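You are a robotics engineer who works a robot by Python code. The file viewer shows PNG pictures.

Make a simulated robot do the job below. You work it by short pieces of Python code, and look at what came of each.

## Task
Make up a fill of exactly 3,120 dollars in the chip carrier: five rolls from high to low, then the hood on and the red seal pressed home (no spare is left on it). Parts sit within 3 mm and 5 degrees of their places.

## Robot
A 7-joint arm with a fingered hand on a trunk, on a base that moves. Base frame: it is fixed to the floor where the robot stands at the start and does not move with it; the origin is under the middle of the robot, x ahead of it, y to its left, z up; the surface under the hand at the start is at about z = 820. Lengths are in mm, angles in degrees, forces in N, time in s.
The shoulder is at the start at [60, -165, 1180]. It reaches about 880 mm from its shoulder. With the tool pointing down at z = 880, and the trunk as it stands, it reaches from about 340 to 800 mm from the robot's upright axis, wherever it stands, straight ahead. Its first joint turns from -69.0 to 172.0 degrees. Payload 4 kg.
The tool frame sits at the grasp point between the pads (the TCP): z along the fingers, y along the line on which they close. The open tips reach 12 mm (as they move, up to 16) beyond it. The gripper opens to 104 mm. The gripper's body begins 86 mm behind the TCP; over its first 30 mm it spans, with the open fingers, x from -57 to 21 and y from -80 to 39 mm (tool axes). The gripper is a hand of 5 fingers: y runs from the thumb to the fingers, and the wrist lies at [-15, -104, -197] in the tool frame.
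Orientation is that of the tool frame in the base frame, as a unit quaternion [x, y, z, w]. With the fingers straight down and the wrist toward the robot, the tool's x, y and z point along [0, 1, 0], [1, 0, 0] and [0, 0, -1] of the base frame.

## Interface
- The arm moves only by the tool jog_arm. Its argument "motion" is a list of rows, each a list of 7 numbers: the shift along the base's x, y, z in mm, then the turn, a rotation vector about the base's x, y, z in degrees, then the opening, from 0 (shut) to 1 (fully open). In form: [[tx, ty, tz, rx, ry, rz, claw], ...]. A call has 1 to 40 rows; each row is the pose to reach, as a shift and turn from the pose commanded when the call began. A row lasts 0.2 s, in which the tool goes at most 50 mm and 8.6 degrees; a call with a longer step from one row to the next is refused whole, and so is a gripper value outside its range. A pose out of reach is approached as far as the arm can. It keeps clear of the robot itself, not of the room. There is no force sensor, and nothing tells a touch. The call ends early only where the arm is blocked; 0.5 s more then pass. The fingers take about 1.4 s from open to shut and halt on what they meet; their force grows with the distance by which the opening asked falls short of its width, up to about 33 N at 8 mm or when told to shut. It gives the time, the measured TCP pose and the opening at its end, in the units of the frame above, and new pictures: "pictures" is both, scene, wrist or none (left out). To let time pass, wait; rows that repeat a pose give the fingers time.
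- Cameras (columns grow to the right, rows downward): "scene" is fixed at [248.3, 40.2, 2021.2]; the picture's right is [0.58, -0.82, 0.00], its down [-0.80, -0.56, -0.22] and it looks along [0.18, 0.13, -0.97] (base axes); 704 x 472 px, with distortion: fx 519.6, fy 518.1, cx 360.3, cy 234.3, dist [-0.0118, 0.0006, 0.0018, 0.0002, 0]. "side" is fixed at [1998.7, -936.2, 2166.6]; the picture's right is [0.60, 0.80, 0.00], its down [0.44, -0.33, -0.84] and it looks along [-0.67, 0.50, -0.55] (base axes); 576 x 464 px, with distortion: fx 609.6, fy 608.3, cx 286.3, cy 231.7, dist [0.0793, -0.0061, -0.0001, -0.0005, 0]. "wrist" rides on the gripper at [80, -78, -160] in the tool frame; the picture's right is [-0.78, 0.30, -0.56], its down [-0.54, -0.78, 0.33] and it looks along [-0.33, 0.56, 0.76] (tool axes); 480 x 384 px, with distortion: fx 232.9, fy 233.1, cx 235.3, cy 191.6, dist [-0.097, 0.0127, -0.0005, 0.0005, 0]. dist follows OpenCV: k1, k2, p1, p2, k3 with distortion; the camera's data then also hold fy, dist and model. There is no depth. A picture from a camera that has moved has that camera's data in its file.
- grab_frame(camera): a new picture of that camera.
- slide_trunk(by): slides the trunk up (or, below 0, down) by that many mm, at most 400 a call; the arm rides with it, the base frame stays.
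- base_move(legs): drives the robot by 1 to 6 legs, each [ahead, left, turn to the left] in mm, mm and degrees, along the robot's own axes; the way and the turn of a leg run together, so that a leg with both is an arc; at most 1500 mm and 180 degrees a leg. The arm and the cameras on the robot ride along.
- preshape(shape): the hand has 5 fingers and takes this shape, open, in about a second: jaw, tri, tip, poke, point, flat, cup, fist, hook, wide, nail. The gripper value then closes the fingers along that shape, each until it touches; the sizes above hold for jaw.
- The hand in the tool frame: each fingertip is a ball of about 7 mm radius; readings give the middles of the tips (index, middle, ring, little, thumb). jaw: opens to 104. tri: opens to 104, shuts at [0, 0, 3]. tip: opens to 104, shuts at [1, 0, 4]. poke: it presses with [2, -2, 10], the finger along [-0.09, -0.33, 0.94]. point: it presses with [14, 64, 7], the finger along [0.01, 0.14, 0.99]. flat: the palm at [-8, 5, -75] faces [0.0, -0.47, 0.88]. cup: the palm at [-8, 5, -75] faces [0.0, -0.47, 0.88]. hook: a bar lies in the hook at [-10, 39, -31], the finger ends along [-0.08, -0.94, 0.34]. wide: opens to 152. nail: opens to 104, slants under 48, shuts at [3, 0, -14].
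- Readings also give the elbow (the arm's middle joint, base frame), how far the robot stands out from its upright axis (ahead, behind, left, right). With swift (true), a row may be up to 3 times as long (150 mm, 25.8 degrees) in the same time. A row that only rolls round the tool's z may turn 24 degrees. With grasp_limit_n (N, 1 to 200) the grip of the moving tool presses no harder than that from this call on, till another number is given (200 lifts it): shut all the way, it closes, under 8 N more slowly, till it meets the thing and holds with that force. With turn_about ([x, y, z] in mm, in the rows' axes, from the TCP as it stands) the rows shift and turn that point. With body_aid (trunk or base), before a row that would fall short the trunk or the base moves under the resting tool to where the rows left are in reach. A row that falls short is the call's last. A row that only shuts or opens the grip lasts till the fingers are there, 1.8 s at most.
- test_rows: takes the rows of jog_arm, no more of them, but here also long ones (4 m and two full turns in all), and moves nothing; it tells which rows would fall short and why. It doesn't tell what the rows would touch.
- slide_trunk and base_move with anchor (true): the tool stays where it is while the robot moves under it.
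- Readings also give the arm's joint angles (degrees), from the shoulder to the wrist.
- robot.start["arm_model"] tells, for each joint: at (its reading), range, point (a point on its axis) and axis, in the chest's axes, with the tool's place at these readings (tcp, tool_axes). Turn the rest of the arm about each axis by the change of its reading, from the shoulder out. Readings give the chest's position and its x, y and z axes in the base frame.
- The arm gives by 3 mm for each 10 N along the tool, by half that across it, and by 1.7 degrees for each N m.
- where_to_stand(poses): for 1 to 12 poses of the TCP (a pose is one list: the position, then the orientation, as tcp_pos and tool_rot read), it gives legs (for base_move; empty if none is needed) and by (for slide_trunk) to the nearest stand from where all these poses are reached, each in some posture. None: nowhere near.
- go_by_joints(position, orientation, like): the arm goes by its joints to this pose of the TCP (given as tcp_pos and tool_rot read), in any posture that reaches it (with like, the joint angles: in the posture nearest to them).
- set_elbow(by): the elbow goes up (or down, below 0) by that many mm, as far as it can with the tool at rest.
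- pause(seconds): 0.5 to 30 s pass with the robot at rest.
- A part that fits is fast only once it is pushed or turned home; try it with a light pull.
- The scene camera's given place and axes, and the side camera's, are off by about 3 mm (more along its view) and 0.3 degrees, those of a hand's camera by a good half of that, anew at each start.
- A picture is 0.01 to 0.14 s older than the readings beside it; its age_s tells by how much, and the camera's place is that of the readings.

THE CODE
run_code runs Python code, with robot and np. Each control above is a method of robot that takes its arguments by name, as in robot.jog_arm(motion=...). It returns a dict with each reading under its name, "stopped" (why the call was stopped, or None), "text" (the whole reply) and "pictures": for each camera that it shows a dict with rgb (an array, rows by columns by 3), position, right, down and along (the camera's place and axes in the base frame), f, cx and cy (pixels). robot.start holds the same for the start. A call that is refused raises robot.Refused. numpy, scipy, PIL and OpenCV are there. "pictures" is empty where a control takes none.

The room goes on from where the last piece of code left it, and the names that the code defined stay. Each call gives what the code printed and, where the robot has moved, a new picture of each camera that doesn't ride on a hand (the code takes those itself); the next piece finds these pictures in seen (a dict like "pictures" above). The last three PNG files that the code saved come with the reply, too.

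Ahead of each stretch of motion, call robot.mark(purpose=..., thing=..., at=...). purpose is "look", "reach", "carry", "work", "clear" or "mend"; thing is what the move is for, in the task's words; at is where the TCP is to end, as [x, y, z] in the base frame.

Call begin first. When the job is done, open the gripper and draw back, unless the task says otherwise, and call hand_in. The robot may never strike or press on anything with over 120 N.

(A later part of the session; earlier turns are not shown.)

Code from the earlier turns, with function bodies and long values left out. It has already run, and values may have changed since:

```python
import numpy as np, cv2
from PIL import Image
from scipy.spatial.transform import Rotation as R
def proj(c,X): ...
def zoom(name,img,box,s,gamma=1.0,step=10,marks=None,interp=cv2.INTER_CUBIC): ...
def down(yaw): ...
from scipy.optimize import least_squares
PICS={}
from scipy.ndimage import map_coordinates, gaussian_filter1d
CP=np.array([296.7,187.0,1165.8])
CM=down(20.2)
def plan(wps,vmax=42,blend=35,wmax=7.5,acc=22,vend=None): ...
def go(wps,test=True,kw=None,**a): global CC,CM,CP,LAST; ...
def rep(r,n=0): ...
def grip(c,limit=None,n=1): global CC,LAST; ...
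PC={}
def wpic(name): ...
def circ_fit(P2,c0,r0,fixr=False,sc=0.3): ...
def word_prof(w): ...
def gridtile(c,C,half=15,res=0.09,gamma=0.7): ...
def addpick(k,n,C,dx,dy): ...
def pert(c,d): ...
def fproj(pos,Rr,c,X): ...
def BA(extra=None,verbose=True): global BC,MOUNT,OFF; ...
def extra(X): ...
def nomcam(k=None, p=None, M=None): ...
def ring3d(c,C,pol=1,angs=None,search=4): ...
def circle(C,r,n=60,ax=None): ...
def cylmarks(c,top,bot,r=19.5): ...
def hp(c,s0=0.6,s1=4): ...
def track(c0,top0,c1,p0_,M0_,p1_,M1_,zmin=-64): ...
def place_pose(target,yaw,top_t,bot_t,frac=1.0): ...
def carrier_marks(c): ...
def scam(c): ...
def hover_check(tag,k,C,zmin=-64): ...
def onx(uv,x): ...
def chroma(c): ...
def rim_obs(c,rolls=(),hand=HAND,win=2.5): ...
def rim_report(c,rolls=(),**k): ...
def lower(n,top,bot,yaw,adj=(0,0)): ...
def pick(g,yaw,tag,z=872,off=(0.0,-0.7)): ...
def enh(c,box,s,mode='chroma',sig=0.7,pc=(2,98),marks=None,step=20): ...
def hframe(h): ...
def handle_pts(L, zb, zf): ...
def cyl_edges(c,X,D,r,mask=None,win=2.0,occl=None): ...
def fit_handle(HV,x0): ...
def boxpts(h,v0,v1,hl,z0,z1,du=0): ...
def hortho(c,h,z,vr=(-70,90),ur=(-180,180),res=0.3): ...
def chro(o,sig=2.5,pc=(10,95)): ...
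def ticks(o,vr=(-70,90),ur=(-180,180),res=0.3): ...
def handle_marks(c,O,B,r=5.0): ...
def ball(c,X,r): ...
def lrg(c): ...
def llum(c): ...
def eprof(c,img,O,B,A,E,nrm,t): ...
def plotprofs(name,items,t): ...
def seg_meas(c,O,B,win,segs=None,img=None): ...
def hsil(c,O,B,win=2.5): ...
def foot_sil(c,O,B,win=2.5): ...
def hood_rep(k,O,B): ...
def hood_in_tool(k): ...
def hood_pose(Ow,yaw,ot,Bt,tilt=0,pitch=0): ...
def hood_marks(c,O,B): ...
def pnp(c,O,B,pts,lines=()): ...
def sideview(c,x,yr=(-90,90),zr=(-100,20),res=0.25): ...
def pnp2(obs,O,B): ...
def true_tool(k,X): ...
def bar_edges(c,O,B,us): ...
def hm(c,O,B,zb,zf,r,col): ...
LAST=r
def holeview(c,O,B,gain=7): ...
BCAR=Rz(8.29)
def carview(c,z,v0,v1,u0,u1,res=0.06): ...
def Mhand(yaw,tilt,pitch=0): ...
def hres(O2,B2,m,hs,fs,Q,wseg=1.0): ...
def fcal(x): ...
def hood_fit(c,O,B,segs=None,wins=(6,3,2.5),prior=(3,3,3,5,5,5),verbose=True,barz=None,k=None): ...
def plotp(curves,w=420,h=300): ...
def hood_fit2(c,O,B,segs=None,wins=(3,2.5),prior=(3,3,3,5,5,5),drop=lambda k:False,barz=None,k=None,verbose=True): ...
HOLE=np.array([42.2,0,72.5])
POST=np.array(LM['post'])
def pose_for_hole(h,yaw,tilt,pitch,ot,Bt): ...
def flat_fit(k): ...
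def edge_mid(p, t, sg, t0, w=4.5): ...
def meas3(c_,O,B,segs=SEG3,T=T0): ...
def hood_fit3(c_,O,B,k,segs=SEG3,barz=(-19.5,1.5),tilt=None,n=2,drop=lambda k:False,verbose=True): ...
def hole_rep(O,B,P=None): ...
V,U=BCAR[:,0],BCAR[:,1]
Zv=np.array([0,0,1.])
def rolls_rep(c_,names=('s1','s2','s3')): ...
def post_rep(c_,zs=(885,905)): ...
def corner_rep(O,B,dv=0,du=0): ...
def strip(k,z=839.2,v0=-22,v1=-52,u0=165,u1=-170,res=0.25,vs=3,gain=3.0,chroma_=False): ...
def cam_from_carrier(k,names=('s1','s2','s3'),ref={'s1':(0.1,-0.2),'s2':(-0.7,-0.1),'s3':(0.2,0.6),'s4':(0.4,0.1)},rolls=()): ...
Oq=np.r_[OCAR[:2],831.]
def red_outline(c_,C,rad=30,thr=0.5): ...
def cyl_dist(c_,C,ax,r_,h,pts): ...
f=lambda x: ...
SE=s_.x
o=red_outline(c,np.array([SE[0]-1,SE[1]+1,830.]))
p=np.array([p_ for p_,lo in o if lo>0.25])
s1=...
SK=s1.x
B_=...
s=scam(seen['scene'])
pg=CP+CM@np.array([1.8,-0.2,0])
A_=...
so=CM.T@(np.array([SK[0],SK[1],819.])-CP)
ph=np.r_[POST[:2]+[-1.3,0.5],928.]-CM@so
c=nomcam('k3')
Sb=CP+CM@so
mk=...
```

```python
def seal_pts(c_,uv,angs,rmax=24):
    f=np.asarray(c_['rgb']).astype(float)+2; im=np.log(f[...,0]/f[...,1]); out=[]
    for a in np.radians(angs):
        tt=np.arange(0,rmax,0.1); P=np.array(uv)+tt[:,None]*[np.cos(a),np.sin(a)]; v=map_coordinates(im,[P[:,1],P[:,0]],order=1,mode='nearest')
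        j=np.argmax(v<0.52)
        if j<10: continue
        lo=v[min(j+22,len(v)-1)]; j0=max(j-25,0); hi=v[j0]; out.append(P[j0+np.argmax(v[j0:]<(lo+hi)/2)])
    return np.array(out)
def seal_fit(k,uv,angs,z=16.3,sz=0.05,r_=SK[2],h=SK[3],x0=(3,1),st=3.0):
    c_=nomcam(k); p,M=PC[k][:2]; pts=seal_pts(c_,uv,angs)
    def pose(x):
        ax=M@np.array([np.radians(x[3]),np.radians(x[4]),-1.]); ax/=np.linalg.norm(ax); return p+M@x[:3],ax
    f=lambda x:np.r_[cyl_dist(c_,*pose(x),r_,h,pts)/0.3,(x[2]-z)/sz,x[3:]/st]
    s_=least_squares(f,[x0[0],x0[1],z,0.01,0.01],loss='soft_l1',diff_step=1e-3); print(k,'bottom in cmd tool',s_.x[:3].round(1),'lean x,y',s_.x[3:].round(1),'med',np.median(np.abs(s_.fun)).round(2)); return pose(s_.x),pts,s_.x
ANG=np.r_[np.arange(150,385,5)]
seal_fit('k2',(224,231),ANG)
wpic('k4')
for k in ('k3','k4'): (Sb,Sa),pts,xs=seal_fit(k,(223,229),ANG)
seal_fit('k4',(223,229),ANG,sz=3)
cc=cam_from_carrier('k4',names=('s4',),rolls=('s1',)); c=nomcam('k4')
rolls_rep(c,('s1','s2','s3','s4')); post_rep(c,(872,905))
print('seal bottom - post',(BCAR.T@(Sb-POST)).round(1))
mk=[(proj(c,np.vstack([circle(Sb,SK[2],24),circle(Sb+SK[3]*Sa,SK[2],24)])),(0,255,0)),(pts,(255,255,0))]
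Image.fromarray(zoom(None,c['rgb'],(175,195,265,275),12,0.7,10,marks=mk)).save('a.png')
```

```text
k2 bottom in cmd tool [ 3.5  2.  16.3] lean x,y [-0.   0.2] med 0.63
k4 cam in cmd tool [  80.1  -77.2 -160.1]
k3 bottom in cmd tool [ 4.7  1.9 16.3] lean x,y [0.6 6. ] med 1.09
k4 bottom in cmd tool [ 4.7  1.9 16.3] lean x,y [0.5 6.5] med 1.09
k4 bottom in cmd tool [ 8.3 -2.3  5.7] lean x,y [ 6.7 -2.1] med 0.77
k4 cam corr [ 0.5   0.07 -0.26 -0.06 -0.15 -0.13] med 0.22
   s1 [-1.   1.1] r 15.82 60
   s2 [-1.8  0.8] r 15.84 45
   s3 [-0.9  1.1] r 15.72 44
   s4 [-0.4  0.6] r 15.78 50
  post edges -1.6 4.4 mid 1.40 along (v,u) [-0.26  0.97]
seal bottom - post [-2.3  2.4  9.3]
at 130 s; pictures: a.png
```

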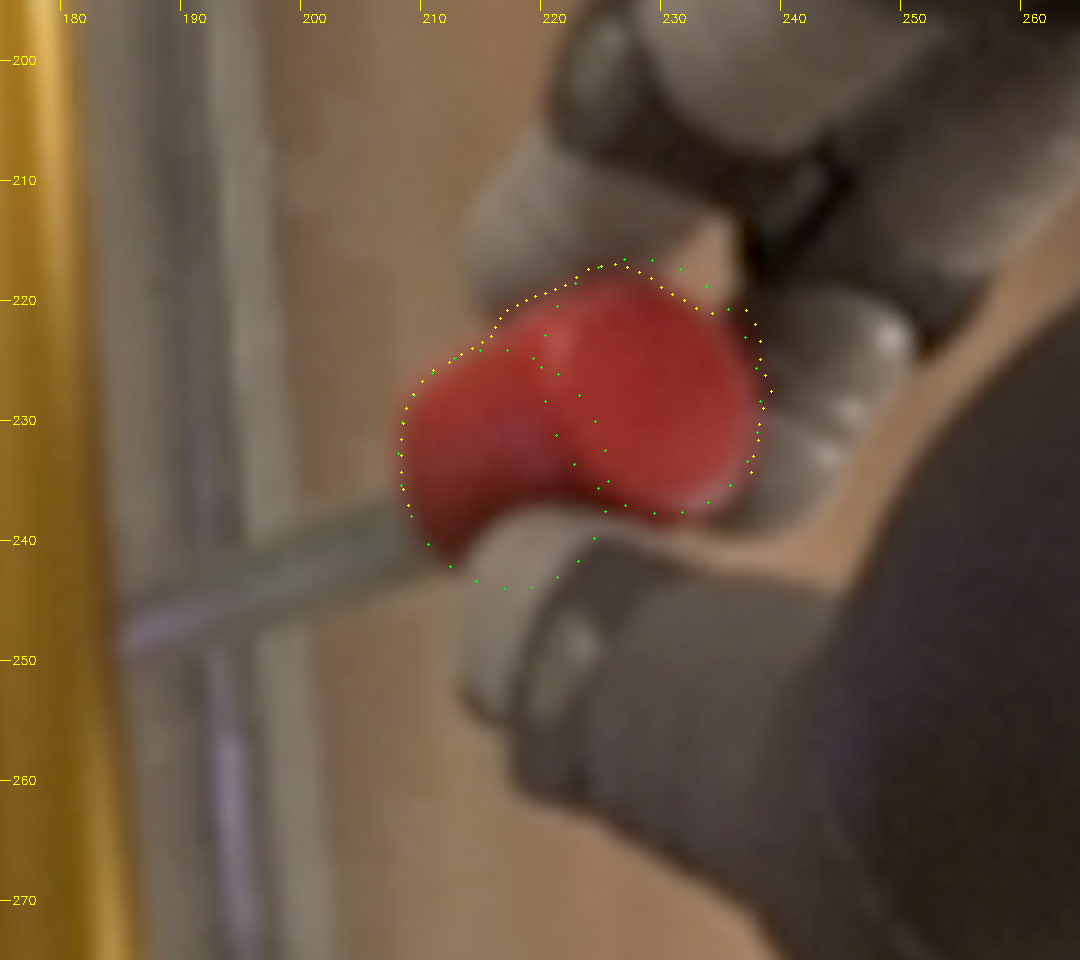

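```python
def seal_pts(c_,uv,angs,rmax=24):
    f=np.asarray(c_['rgb']).astype(float); im=f[...,0]-1.15*f[...,1]-0.15*f[...,2]; out=[]
    for a in np.radians(angs):
        tt=np.arange(0,rmax,0.1); P=np.array(uv)+tt[:,None]*[np.cos(a),np.sin(a)]; v=map_coordinates(im,[P[:,1],P[:,0]],order=3,mode='nearest')
        j=np.argmax(v<22)
        if j<10: continue
        g=-np.gradient(gaussian_filter1d(v,5)); j0=max(j-25,0); j1=j0+g[j0:j+15].argmax(); out.append(P[j1])
    return np.array(out)
ANG=np.r_[np.arange(146,405,5)]
res={}
for k,uv in (('k2',(224,231)),('k3',(223,229)),('k4',(223,229))):
    res[k]=seal_fit(k,uv,ANG,st=10)
    c_=nomcam(k); p,M=PC[k][:2]; pts=res[k][1]
    s1=least_squares(lambda x:cyl_dist(c_,p+M@np.array([x[0],x[1],16.3]),Zv,x[2],x[3],pts),[3,1,8.8,20],loss='soft_l1',f_scale=0.3,diff_step=1e-3); print('   upright fit x,y,r,h',s1.x.round(2),np.median(np.abs(s1.fun)).round(2))
tl=[]
for k in ('k2','k4'):
    (Sb,Sa),pts,_=res[k]; c_=nomcam(k)
    tl.append(zoom(None,c_['rgb'],(198,205,250,257),13,0.7,10,marks=[(proj(c_,np.vstack([circle(Sb,SK[2],24),circle(Sb+SK[3]*Sa,SK[2],24)])),(0,255,0)),(pts,(255,255,0))]))
Image.fromarray(np.hstack(tl)).save('a.png')
```

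```text
k2 bottom in cmd tool [ 3.3  1.4 16.3] lean x,y [1.6 0.3] med 0.39
   upright fit x,y,r,h [ 4.01  1.45  8.42 20.65] 0.14
k3 bottom in cmd tool [ 4.7  1.8 16.3] lean x,y [1.3 3.4] med 0.54
   upright fit x,y,r,h [ 5.63  2.38  8.32 21.25] 0.35
k4 bottom in cmd tool [ 4.7  1.8 16.3] lean x,y [1.6 3.3] med 0.48
   upright fit x,y,r,h [ 5.72  2.34  8.26 21.39] 0.33
at 130 s; pictures: a.png
```

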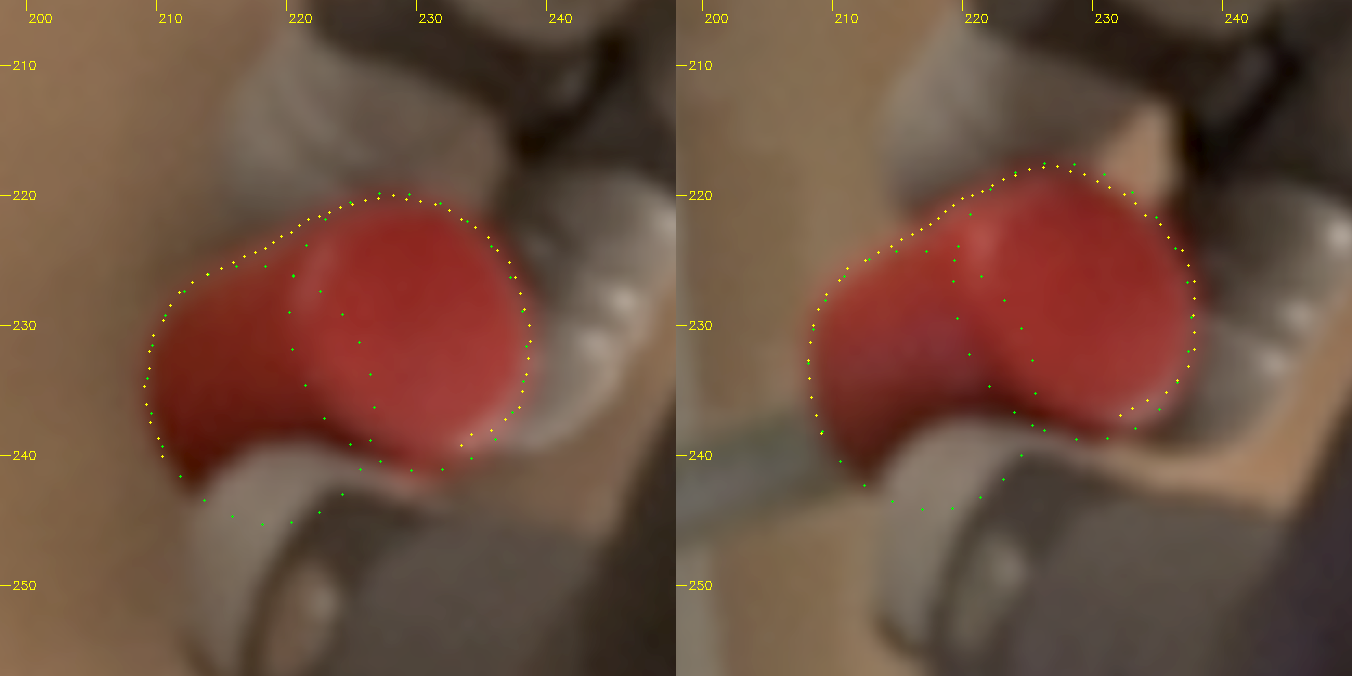

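```python
from scipy.spatial import ConvexHull
def seal_dist(c_,C,ax,rb,rt,h,pts,hh=4.):
    e1=np.cross(ax,[1,0,0]); e1/=np.linalg.norm(e1); e2=np.cross(ax,e1); a=np.radians(np.arange(0,360,5)); ring=np.cos(a)[:,None]*e1+np.sin(a)[:,None]*e2; ds=[]
    for r_,z0,z1 in ((rb,0,h-1),(rt,h-hh,h-0.8)):
        H=ConvexHull(proj(c_,np.vstack([C+r_*ring+z0*ax,C+r_*ring+z1*ax]))).equations; ds.append((pts@H[:,:2].T+H[:,2]).max(1))
    return np.minimum(*ds)
ob2=[]
for k in ('k1','whiteAa','w19','k2'):
    c_=nomcam(k); uv=proj(c_,np.array([376,136.5,830.]))[0]; ob2.append((k,c_,seal_pts(c_,uv,ANG if k=='k2' else np.arange(0,360,6))))
f=lambda x:np.concatenate([seal_dist(c_,np.array([x[3+2*i],x[4+2*i],819.]),Zv,x[0],x[1],x[2],p) for i,(k,c_,p) in enumerate(ob2)])
s_=least_squares(f,[8,9,20.5]+[376,136.5]*4,loss='soft_l1',f_scale=0.3,diff_step=1e-4); print(s_.x.round(2),np.median(np.abs(s_.fun)).round(2)); RB,RT,HS=s_.x[:3]
print('k2 in tool',(PC['k2'][1].T@(np.r_[s_.x[-2:],819]-PC['k2'][0])).round(1))
def seal_fit2(k,uv,angs=ANG,z=16.3,sz=0.05,st=10,x0=(4,1.5),cam=None):
    c_=nomcam(k) if cam is None else cam; p,M=PC[k][:2]; pts=seal_pts(c_,uv,angs)
    def pose(x):
        ax=M@np.array([np.radians(x[3]),np.radians(x[4]),-1.]); ax/=np.linalg.norm(ax); return p+M@x[:3],ax
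    f=lambda x:np.r_[seal_dist(c_,*pose(x),RB,RT,HS,pts)/0.3,(x[2]-z)/sz,x[3:]/st]
    s_=least_squares(f,[x0[0],x0[1],z,0.5,0.5],loss='soft_l1',diff_step=1e-3); print(k,'bottom in cmd tool',s_.x[:3].round(1),'lean x,y',s_.x[3:].round(1),'med',np.median(np.abs(s_.fun)).round(2)); return pose(s_.x),pts,s_.x
seal_fit2('k2',(224,231)); seal_fit2('k3',(223,229)); (Sb,Sa),pts,xs=seal_fit2('k4',(223,229)); print('seal bottom - post',(BCAR.T@(Sb-POST)).round(1),'axis',(BCAR.T@Sa).round(3))
(Sb2,_),_,_=seal_fit2('k4',(223,229),z=15.3); print('if 1 mm higher',(BCAR.T@(Sb2-POST)).round(1))
post_rep(c,(860,880)); post_rep(c,(885,903)); post_rep(nomcam('k1'),(850,880)); post_rep(nomcam('k1'),(880,910)); post_rep(nomcam('h18'),(893,910))
```

```text
[  8.65   8.79  20.4  374.84 136.82 377.98 136.2  376.58 135.57 374.75
 137.74] 0.1
k2 in tool [ 3.7  1.5 16.3]
k2 bottom in cmd tool [ 3.7  1.3 16.3] lean x,y [0.3 1.1] med 0.48
k3 bottom in cmd tool [ 5.1  1.7 16.3] lean x,y [-0.1  4.3] med 0.53
k4 bottom in cmd tool [ 5.1  1.7 16.3] lean x,y [0.6 3.8] med 0.6
seal bottom - post [-2.7  2.4  9.3] axis [0.025 0.062 0.998]
k4 bottom in cmd tool [ 5.4  1.3 15.3] lean x,y [1.2 3. ] med 0.52
if 1 mm higher [-3.2  2.3 10.3]
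  post edges -0.6 4.0 mid 1.70 along (v,u) [-0.26  0.97]
  post edges -2.3 4.4 mid 1.05 along (v,u) [-0.26  0.97]
  post edges 5.0 -2.5 mid 1.25 along (v,u) [-1.    0.01]
  post edges 2.7 -2.7 mid -0.00 along (v,u) [-1.    0.01]
  post edges -2.3 3.1 mid 0.40 along (v,u) [0.63 0.78]
at 130 s; pictures: none, as the robot has not moved
```

```python
ax_=Sa-0.012*(CM@np.array([0.3,1,0])); ax_/=np.linalg.norm(ax_)
rv=np.cross(ax_,Zv); print(np.degrees(rv).round(1)); dR=R.from_rotvec(rv).as_matrix(); M3=dR@CM
so=xs[:3].copy()
tb=Sb+1.6*V-1.4*U; tb[2]=922.5
r=go([(tb-M3@so,M3,None)],vmax=6,wmax=1.2,acc=4)
wpic('k5'); c=nomcam('k5'); print(LAST['fingertips'])
(Sb,Sa),pts,xs=seal_fit2('k5',(223,229)); print('seal bottom - post',(BCAR.T@(Sb-POST)).round(1),'axis',(BCAR.T@Sa).round(3))
rolls_rep(c,('s1','s2','s3','s4')); rim_report(c); post_rep(c,(862,880)); post_rep(c,(880,898))
mk=[(proj(c,np.vstack([circle(Sb,RB,24),circle(Sb+HS*Sa,RT,24)])),(0,255,0)),(pts,(255,255,0))]
Image.fromarray(zoom(None,c['rgb'],(175,195,265,275),12,0.7,10,marks=mk)).save('a.png')
```

```text
[ 3.  -0.8  0. ]
rows 3 t 130.6 stopped None cmd [254.9 253.7 938.6] err [-0.9  0.2  1.2] [-0.04  0.    0.21] w 7.7 q [88.1, 34.4, -110.4, 124.1, 39.6, -48.4, 63.0] chest [-122.1, 50.6, 1245.1]
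k5 cam in cmd tool [  81.6  -77.  -161.7]
[[10.4, 12.0, 4.3], [-9.0, 5.9, 2.9], [-24.2, -5.0, -65.7], [-37.6, -5.7, -71.5], [0.3, -12.2, 2.5]]
k5 bottom in cmd tool [ 4.4  1.8 16.3] lean x,y [0.9 5.9] med 0.63
seal bottom - post [-0.5  0.7  3.8] axis [0.017 0.045 0.999]
   s1 [-1.5  0.8] r 15.72 49
   s2 [-2.1  0.6] r 15.94 43
   s3 [-1.4  1.1] r 15.71 48
   s4 [-1.1  0.8] r 15.72 50
   left 22 outward offset 0.25 +- 0.85  first/last third 0.40 0.10
   far 36 outward offset -2.30 +- 0.13  first/last third -2.35 -2.15
  post edges 0.1 6.0 mid 3.05 along (v,u) [-0.33  0.94]
  post edges -1.5 5.2 mid 1.85 along (v,u) [-0.33  0.94]
at 131 s; pictures: scene, side, a.png
```

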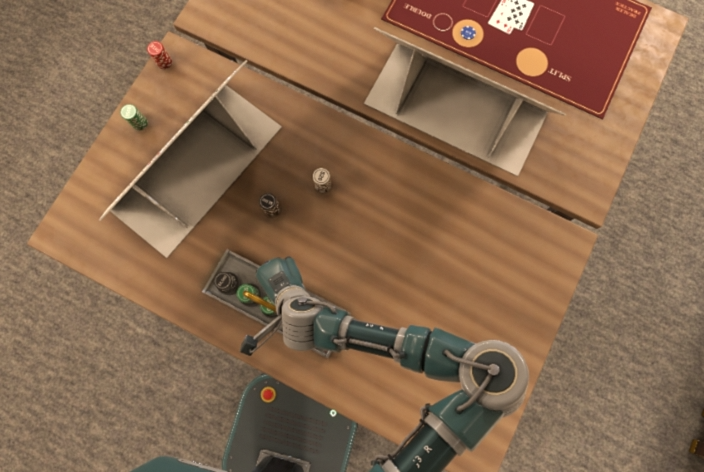

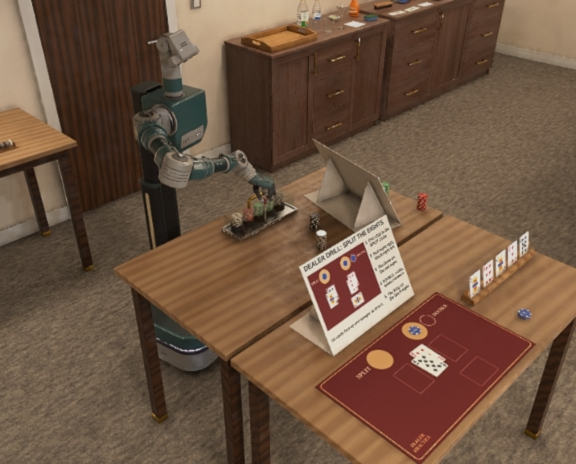

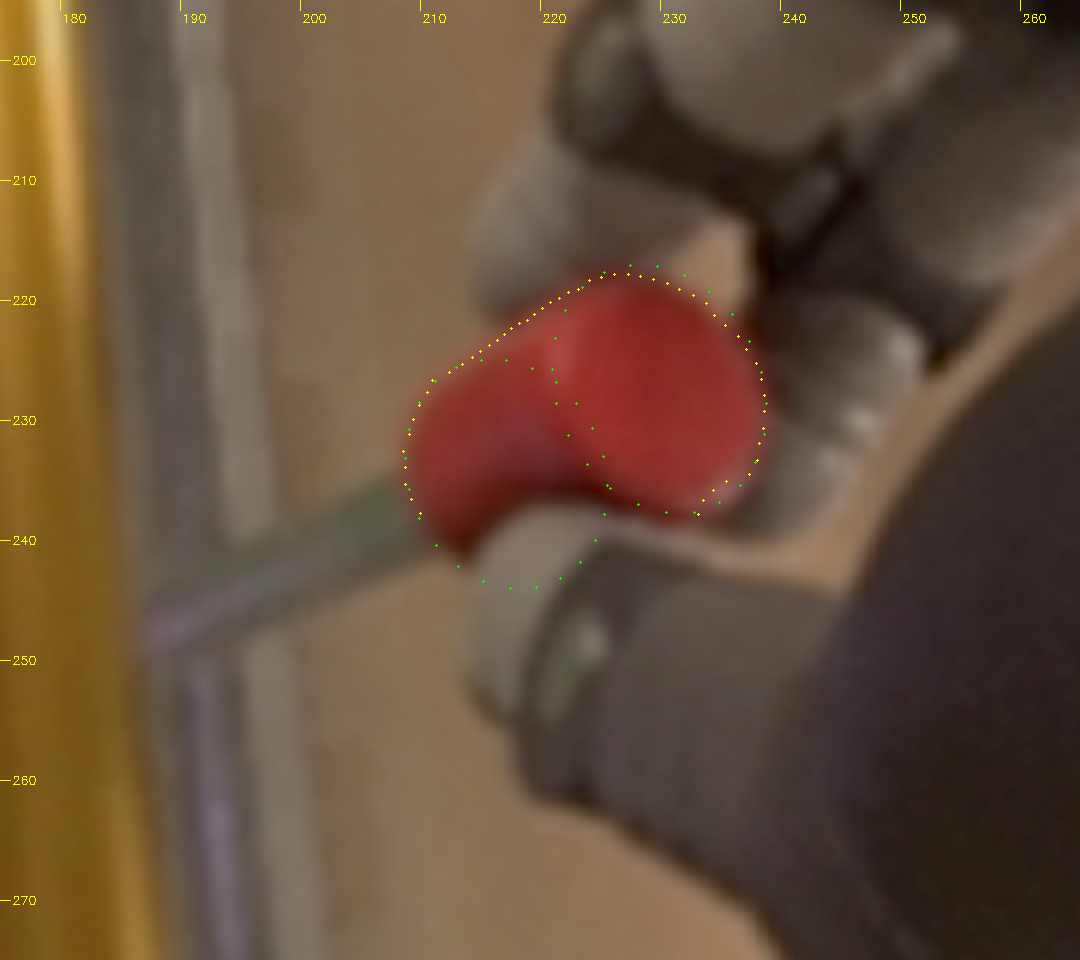

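```python
P5=CP.copy(); S5=(Sb.copy(),Sa.copy(),xs.copy())
robot.mark(purpose='work',thing='red seal',at=[float(CP[0]),float(CP[1]),float(CP[2]-21)])
r=go([(P5-0.7*V+0.4*U-2*Zv,None,None),(P5-0.7*V+0.4*U-11*Zv,None,None)],vmax=2.6,acc=2,blend=1,vend=(2.6,20))
wpic('k6'); c=nomcam('k6'); print(LAST['fingertips'])
(Sb,Sa),pts,xs=seal_fit2('k6',(223,229)); print('seal bottom - post',(BCAR.T@(Sb-POST)).round(1),'axis',(BCAR.T@Sa).round(3))
rolls_rep(c,('s1','s2','s3','s4')); rim_report(c); post_rep(c,(880,895))
Image.fromarray(np.hstack([zoom(None,PICS[k]['rgb'],(180,200,260,270),8.5,0.7,10) for k in ('k5','k6')])).save('a.png')
```

```text
rows 5 t 132.0 stopped None cmd [254.2 254.  927.6] err [-1.1 -0.2  1.2] [-0.04  0.    0.21] w 6.7 q [86.3, 34.2, -110.7, 123.5, 37.5, -48.2, 63.4] chest [-122.0, 50.6, 1245.1]
k6 cam in cmd tool [  80.   -78.3 -162. ]
[[6.9, 12.9, 5.1], [-10.3, 6.5, 3.1], [-24.2, -5.0, -65.7], [-37.6, -5.7, -71.5], [0.6, -12.1, 2.5]]
k6 bottom in cmd tool [ 4.5  1.5 16.3] lean x,y [0.8 5.2] med 0.75
seal bottom - post [-1.4  1.  -7.2] axis [0.012 0.035 0.999]
   s1 [-0.7  1.8] r 15.76 56
   s2 [-1.4  1.5] r 15.91 43
   s3 [-0.6  1.8] r 15.79 44
   s4 [-0.4  1.4] r 15.75 52
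   left 21 outward offset 1.60 +- 1.05  first/last third 1.60 1.60
   far 52 outward offset -1.60 +- 0.28  first/last third -1.50 -1.50
  post edges -3.9 5.8 mid 0.95 along (v,u) [-0.33  0.94]
at 132 s; pictures: scene, side, a.png
```

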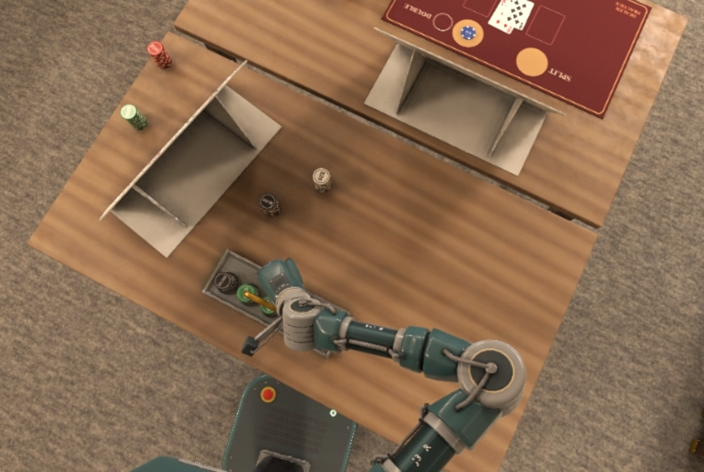

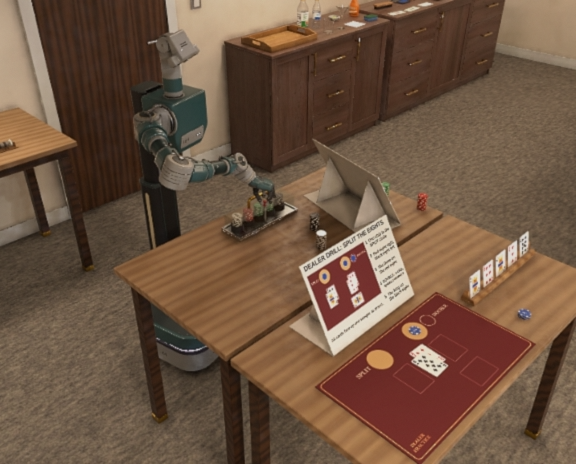

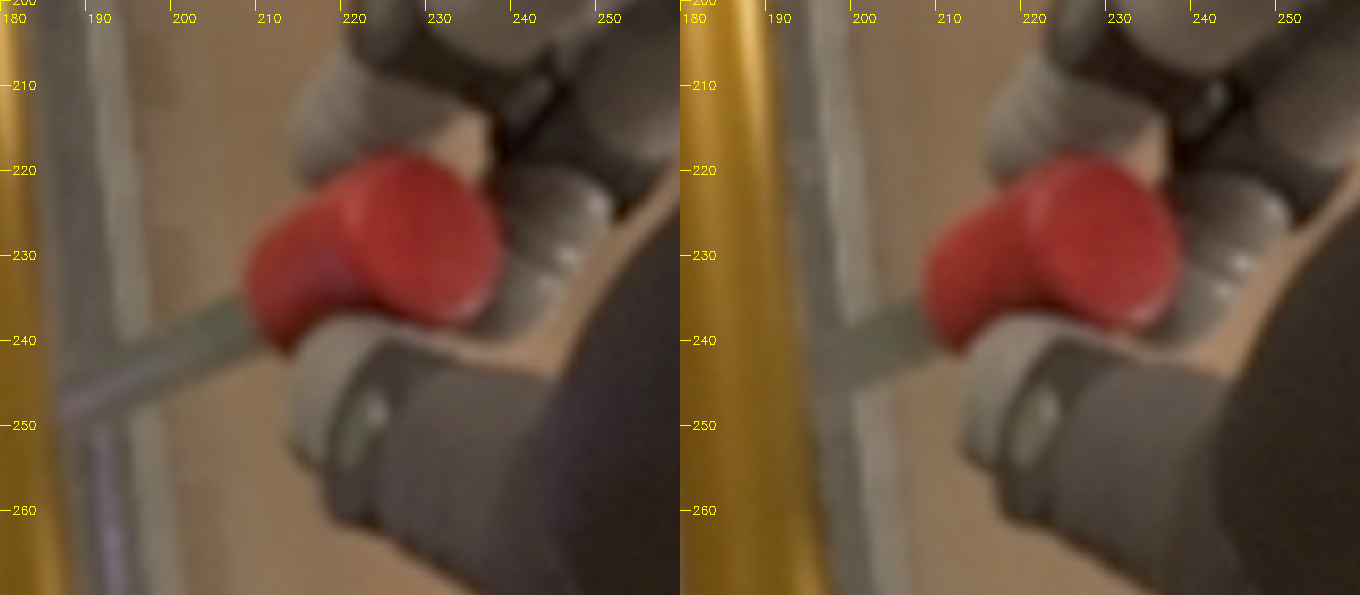

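```python
P6=CP.copy()
r=go([(P6+0.3*U-12.5*Zv,None,None)],vmax=2.6,acc=2,vend=(2.6,20))
def seal_on_post(k,uv,angs=ANG,names=('s1','s3','s4')):
    cc=cam_from_carrier(k,names=names,rolls=('s1',)); pts=seal_pts(cc,uv,angs)
    def pose(x):
        ax=np.array([np.radians(x[3]),np.radians(x[4]),1.]); ax=BCAR@ax/np.linalg.norm(ax); return np.r_[POST[:2],0]+BCAR@x[:3],ax
    f=lambda x:np.r_[seal_dist(cc,*pose(x),RB,RT,HS,pts)/0.3,x[0]/0.1,x[1]/1.0,x[3:]/3]
    s_=least_squares(f,[0.01,0.01,906,0.1,0.1],loss='soft_l1',diff_step=1e-4,x_scale=1); print(k,'seal on post: v,u,zbottom',s_.x[:3].round(1),'lean',s_.x[3:].round(1),'med',np.median(np.abs(s_.fun)).round(2)); return cc,pose(s_.x),pts
wpic('k7'); print(LAST['fingertips'])
seal_fit2('k7',(224,228))
for k in ('k5','k6','k7'): seal_on_post(k,(224,228))
Image.fromarray(np.hstack([zoom(None,PICS[k]['rgb'],(180,200,260,270),8.5,0.7,10) for k in ('k6','k7')])).save('a.png')
```

```text
rows 5 t 133.5 stopped None cmd [254.1 254.3 915.1] err [-0.5  0.3  2.7] [ 0.05 -0.13  0.21] w 7.3 q [84.6, 34.0, -110.8, 122.5, 35.7, -47.8, 63.5] chest [-122.4, 49.4, 1245.9]
k7 cam in cmd tool [  79.9  -78.4 -163.9]
[[8.2, 11.8, 3.9], [-10.0, 6.0, 3.2], [-24.2, -5.0, -65.7], [-37.6, -5.7, -71.5], [-0.3, -11.5, 1.7]]
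k7 bottom in cmd tool [ 4.6  1.7 16.3] lean x,y [-1.3  5.7] med 0.64
k5 cam corr [ 0.13 -0.62 -0.56  0.08 -0.43 -0.03] med 0.2
k5 seal on post: v,u,zbottom [-0.000e+00 -3.000e-01  9.245e+02] lean [-1.5  1.6] med 0.52
k6 cam corr [-0.47 -1.04 -1.07 -0.01 -0.5  -0.04] med 0.29
k6 seal on post: v,u,zbottom [ -0.   -0.  910.8] lean [-0.3  1.4] med 0.74
k7 cam corr [ 1.24 -1.16  1.75  0.16 -0.15 -0.05] med 0.25
k7 seal on post: v,u,zbottom [-0.000e+00  4.000e-01  9.018e+02] lean [1.4 0.6] med 0.65
at 133 s; pictures: scene, side, a.png
```

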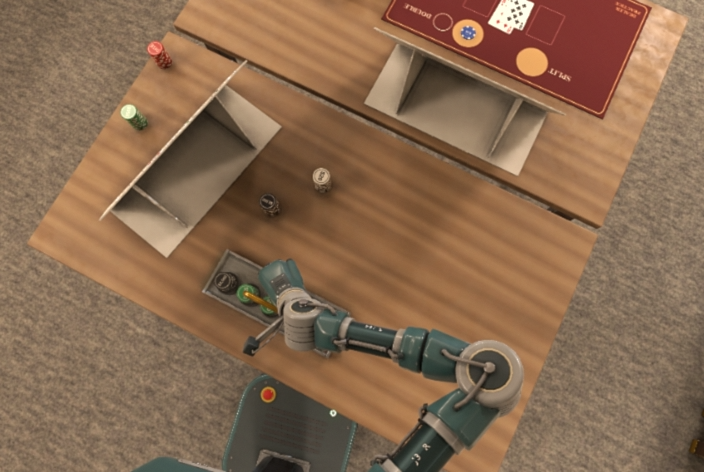

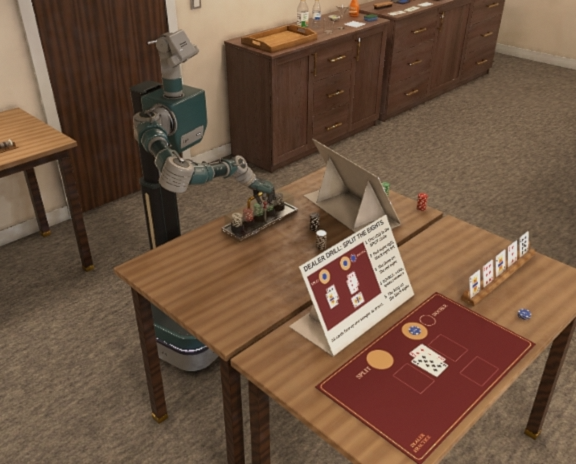

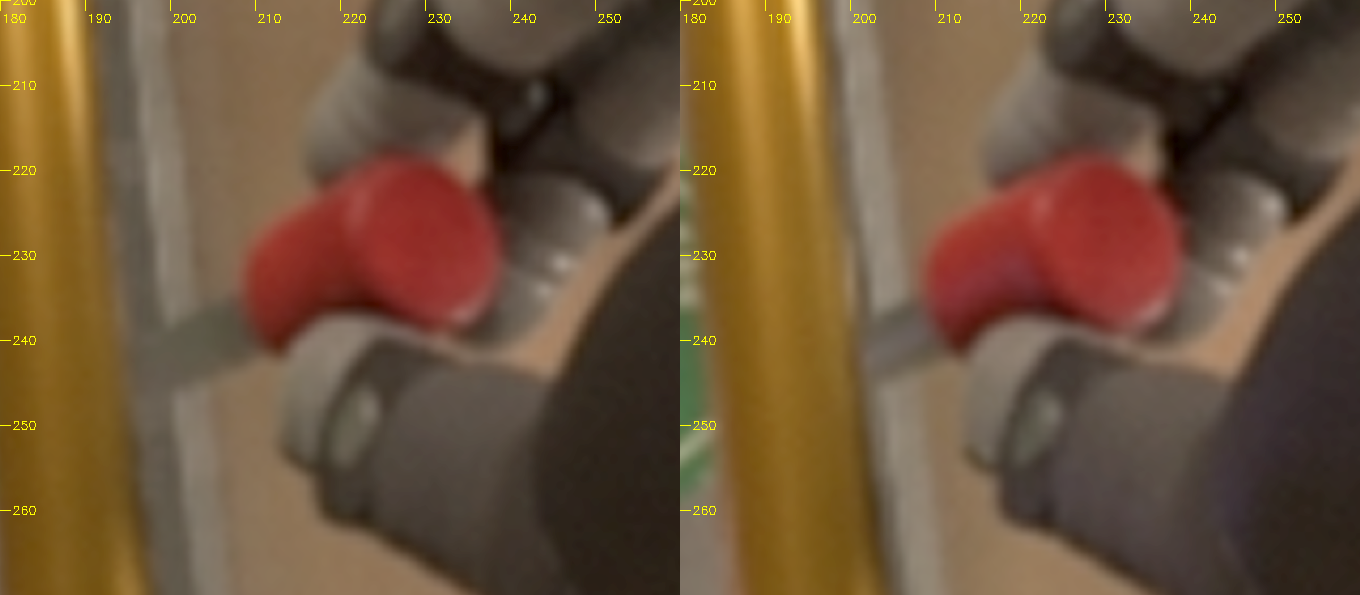

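```python
P7=CP.copy()
rows=[[0,0,-d,0,0,0,0] for d in (2.2,4.4,6.5,6.5)]
r=robot.jog_arm(motion=rows); CP=P7-6.5*Zv; LAST=r; rep(r,4)
wpic('k8'); print(LAST['fingertips'])
seal_fit2('k8',(224,228)); seal_on_post('k8',(224,228))
Image.fromarray(np.hstack([zoom(None,PICS[k]['rgb'],(180,200,260,270),8.5,0.7,10) for k in ('k7','k8')])).save('a.png')
```

```text
rows 4 t 134.6 stopped None cmd [254.1 254.3 908.6] err [-0.1 -0.1  7.7] [ 0.27 -0.17  0.07] w 6.1 q [84.1, 34.0, -110.7, 122.1, 35.2, -47.7, 63.6] chest [-124.7, 48.2, 1245.0]
k8 cam in cmd tool [  79.   -77.7 -168.8]
[[12.0, 10.2, 4.5], [-8.6, 4.9, 3.2], [-24.2, -5.0, -65.7], [-37.6, -5.7, -71.5], [-1.7, -10.8, 1.8]]
k8 bottom in cmd tool [ 4.4  2.2 16.3] lean x,y [-2.5  9.3] med 0.65
k8 cam corr [13.01  1.47 10.15 -0.61  3.51 -0.2 ] med 0.71
k8 seal on post: v,u,zbottom [-0.000e+00  1.000e-01  8.993e+02] lean [4.  1.4] med 0.48
at 135 s; pictures: scene, side, a.png
```

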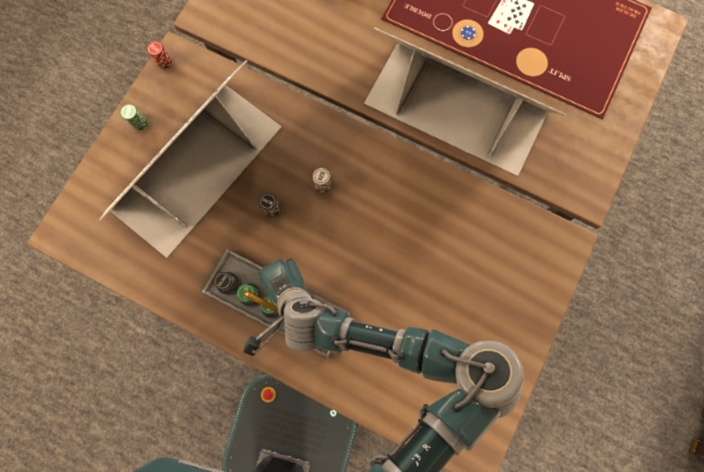

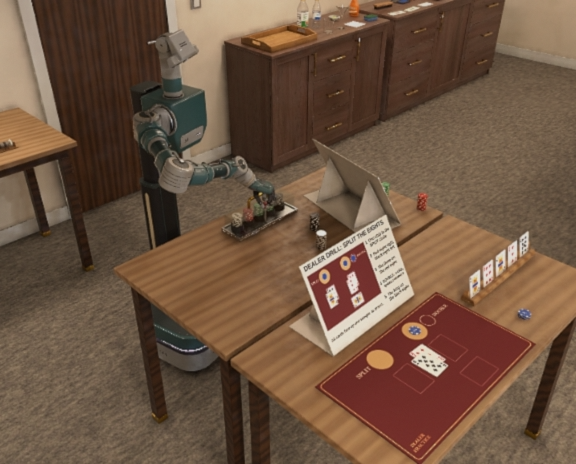

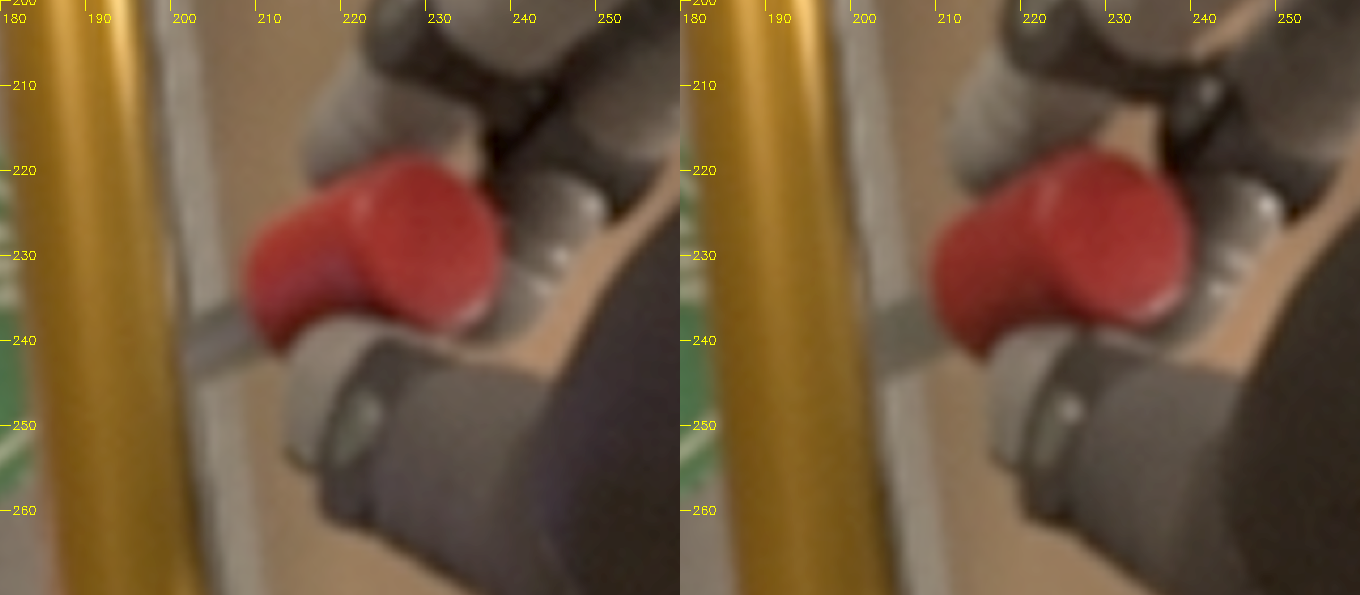

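```python
P8=CP.copy()
r=robot.jog_arm(motion=[[0,0,d,0,0,0,0] for d in (3.3,6.6)]); CP=P8+6.6*Zv; LAST=r; rep(r,2)
wpic('k9')
r=robot.jog_arm(motion=[[0,0,d,0,0,0,0] for d in (0.3,1.0,2.5,4.5,6.5)],grasp_limit_n=3); CP=CP+6.5*Zv; LAST=r; rep(r,5)
wpic('k10'); print(LAST['fingertips'])
for k in ('k9','k10'): seal_fit2(k,(223,229)); seal_on_post(k,(223,229))
Image.fromarray(np.hstack([zoom(None,PICS[k]['rgb'],(180,200,260,270),8.5,0.7,10) for k in ('k9','k10')])).save('a.png')
```

```text
rows 2 t 135.5 stopped None cmd [254.1 254.3 915.2] err [ 0.3 -0.   2.4] [-0.06 -0.11  0.07] w 5.6 q [84.4, 33.9, -110.7, 122.4, 35.8, -48.2, 63.3] chest [-122.1, 50.2, 1244.5]
k9 cam in cmd tool [  78.5  -77.5 -162.7]
rows 5 t 137.0 stopped None cmd [254.1 254.3 921.7] err [-0.5  1.  -1.1] [-0.16  0.03  0.21] w 8.1 q [84.9, 34.1, -110.4, 122.9, 36.4, -48.3, 63.1] chest [-121.6, 50.5, 1245.8]
k10 cam in cmd tool [  79.8  -76.9 -159.6]
[[9.5, 12.4, 5.0], [-9.5, 9.0, 4.3], [-24.7, -5.6, -61.6], [-36.4, -7.4, -67.9], [-0.3, -14.5, 2.8]]
k9 bottom in cmd tool [ 4.3  2.2 16.3] lean x,y [-2.7  8.1] med 0.68
k9 cam corr [ 1.85 -0.62  0.04 -0.04 -0.13 -0.05] med 0.23
k9 seal on post: v,u,zbottom [-0.000e+00  1.000e-01  9.021e+02] lean [1.  1.2] med 0.54
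k10 bottom in cmd tool [ 5.   0.8 16.3] lean x,y [0.9 2.3] med 0.66
k10 cam corr [ 0.24 -0.42 -2.45 -0.08 -0.46  0.02] med 0.2
k10 seal on post: v,u,zbottom [-0.000e+00  3.000e-01  9.027e+02] lean [-0.3  0.1] med 0.72
at 137 s; pictures: scene, side, a.png
```

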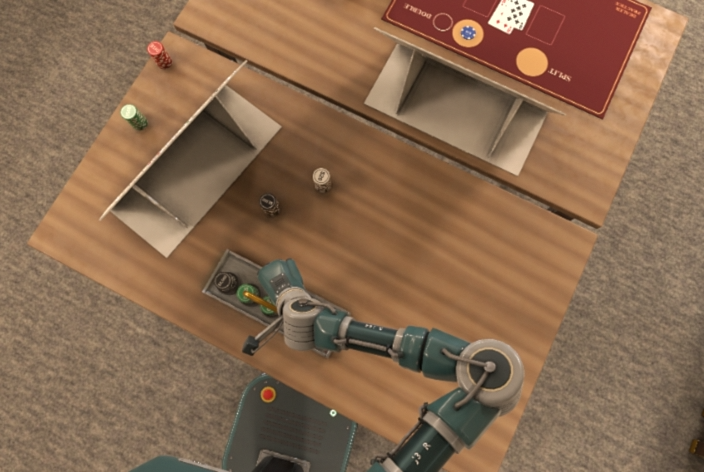

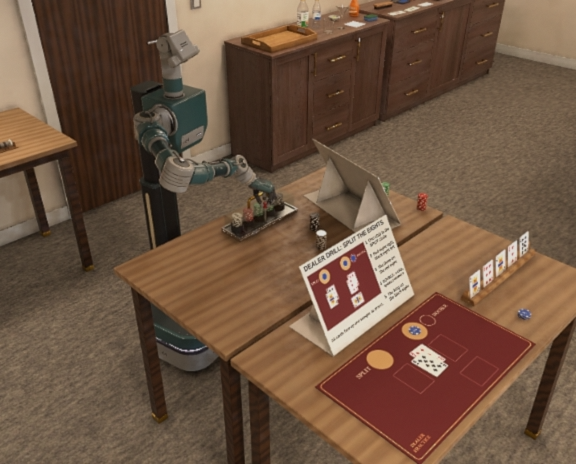

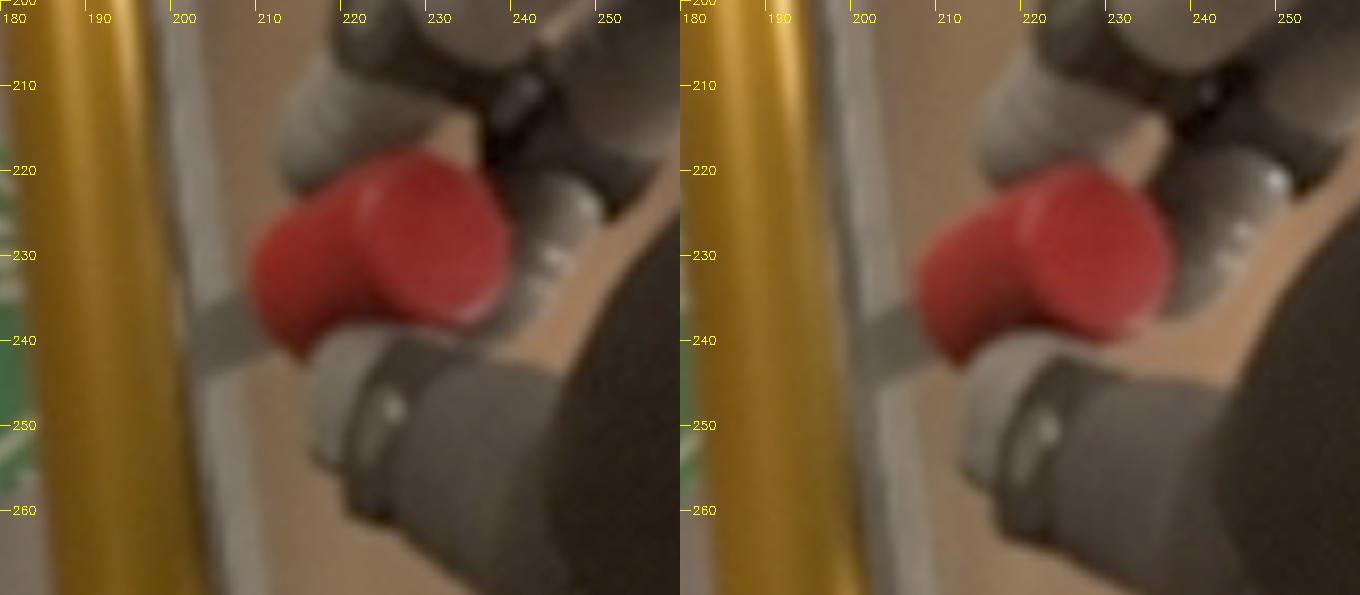

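```python
pf=np.array([335,165,1030.])
robot.mark(purpose='clear',thing='red seal',at=[float(x) for x in pf])
CC=0.33
rows,p_,M_,c_=plan([(CP+[0,0,62]+4*V,None,0.38),(pf,down(60),1.0)],vmax=40,acc=16,blend=30)
rows=np.vstack([[0,0,0,0,0,0,0.33],rows]); print(robot.test_rows(motion=rows.tolist())['text'][:40])
r=robot.jog_arm(motion=rows.tolist()); CP,CM,CC,LAST=p_,M_,c_,r; rep(r,len(rows))
wpic('e1'); c=nomcam('e1')
Sb=np.r_[POST[:2],902.5]
mk=hood_marks(c,Oq,BCAR)+[(proj(c,np.vstack([circle(Sb,RB,24),circle(Sb+[0,0,HS],RT,24)])),(0,255,0))]
Image.fromarray(zoom(None,c['rgb'],(0,0,480,384),2.6,0.8,20)).save('a.png')
Image.fromarray(zoom(None,c['rgb'],(40,80,260,384),3.6,0.7,20,marks=mk)).save('b.png')
```

```text
every row is in reach
fingertips at the 
rows 8 t 140.2 stopped None cmd [ 335.  165. 1030.] err [-0.1  0.8 -0.3] [0.03 0.11 0.45] w 96.7 q [104.9, 51.3, -111.1, 124.9, 66.9, -47.2, 44.0] chest [-122.3, 49.4, 1247.1]
e1 cam in cmd tool [  79.4  -78.4 -161.6]
at 141 s; pictures: scene, side, a.png, b.png
```

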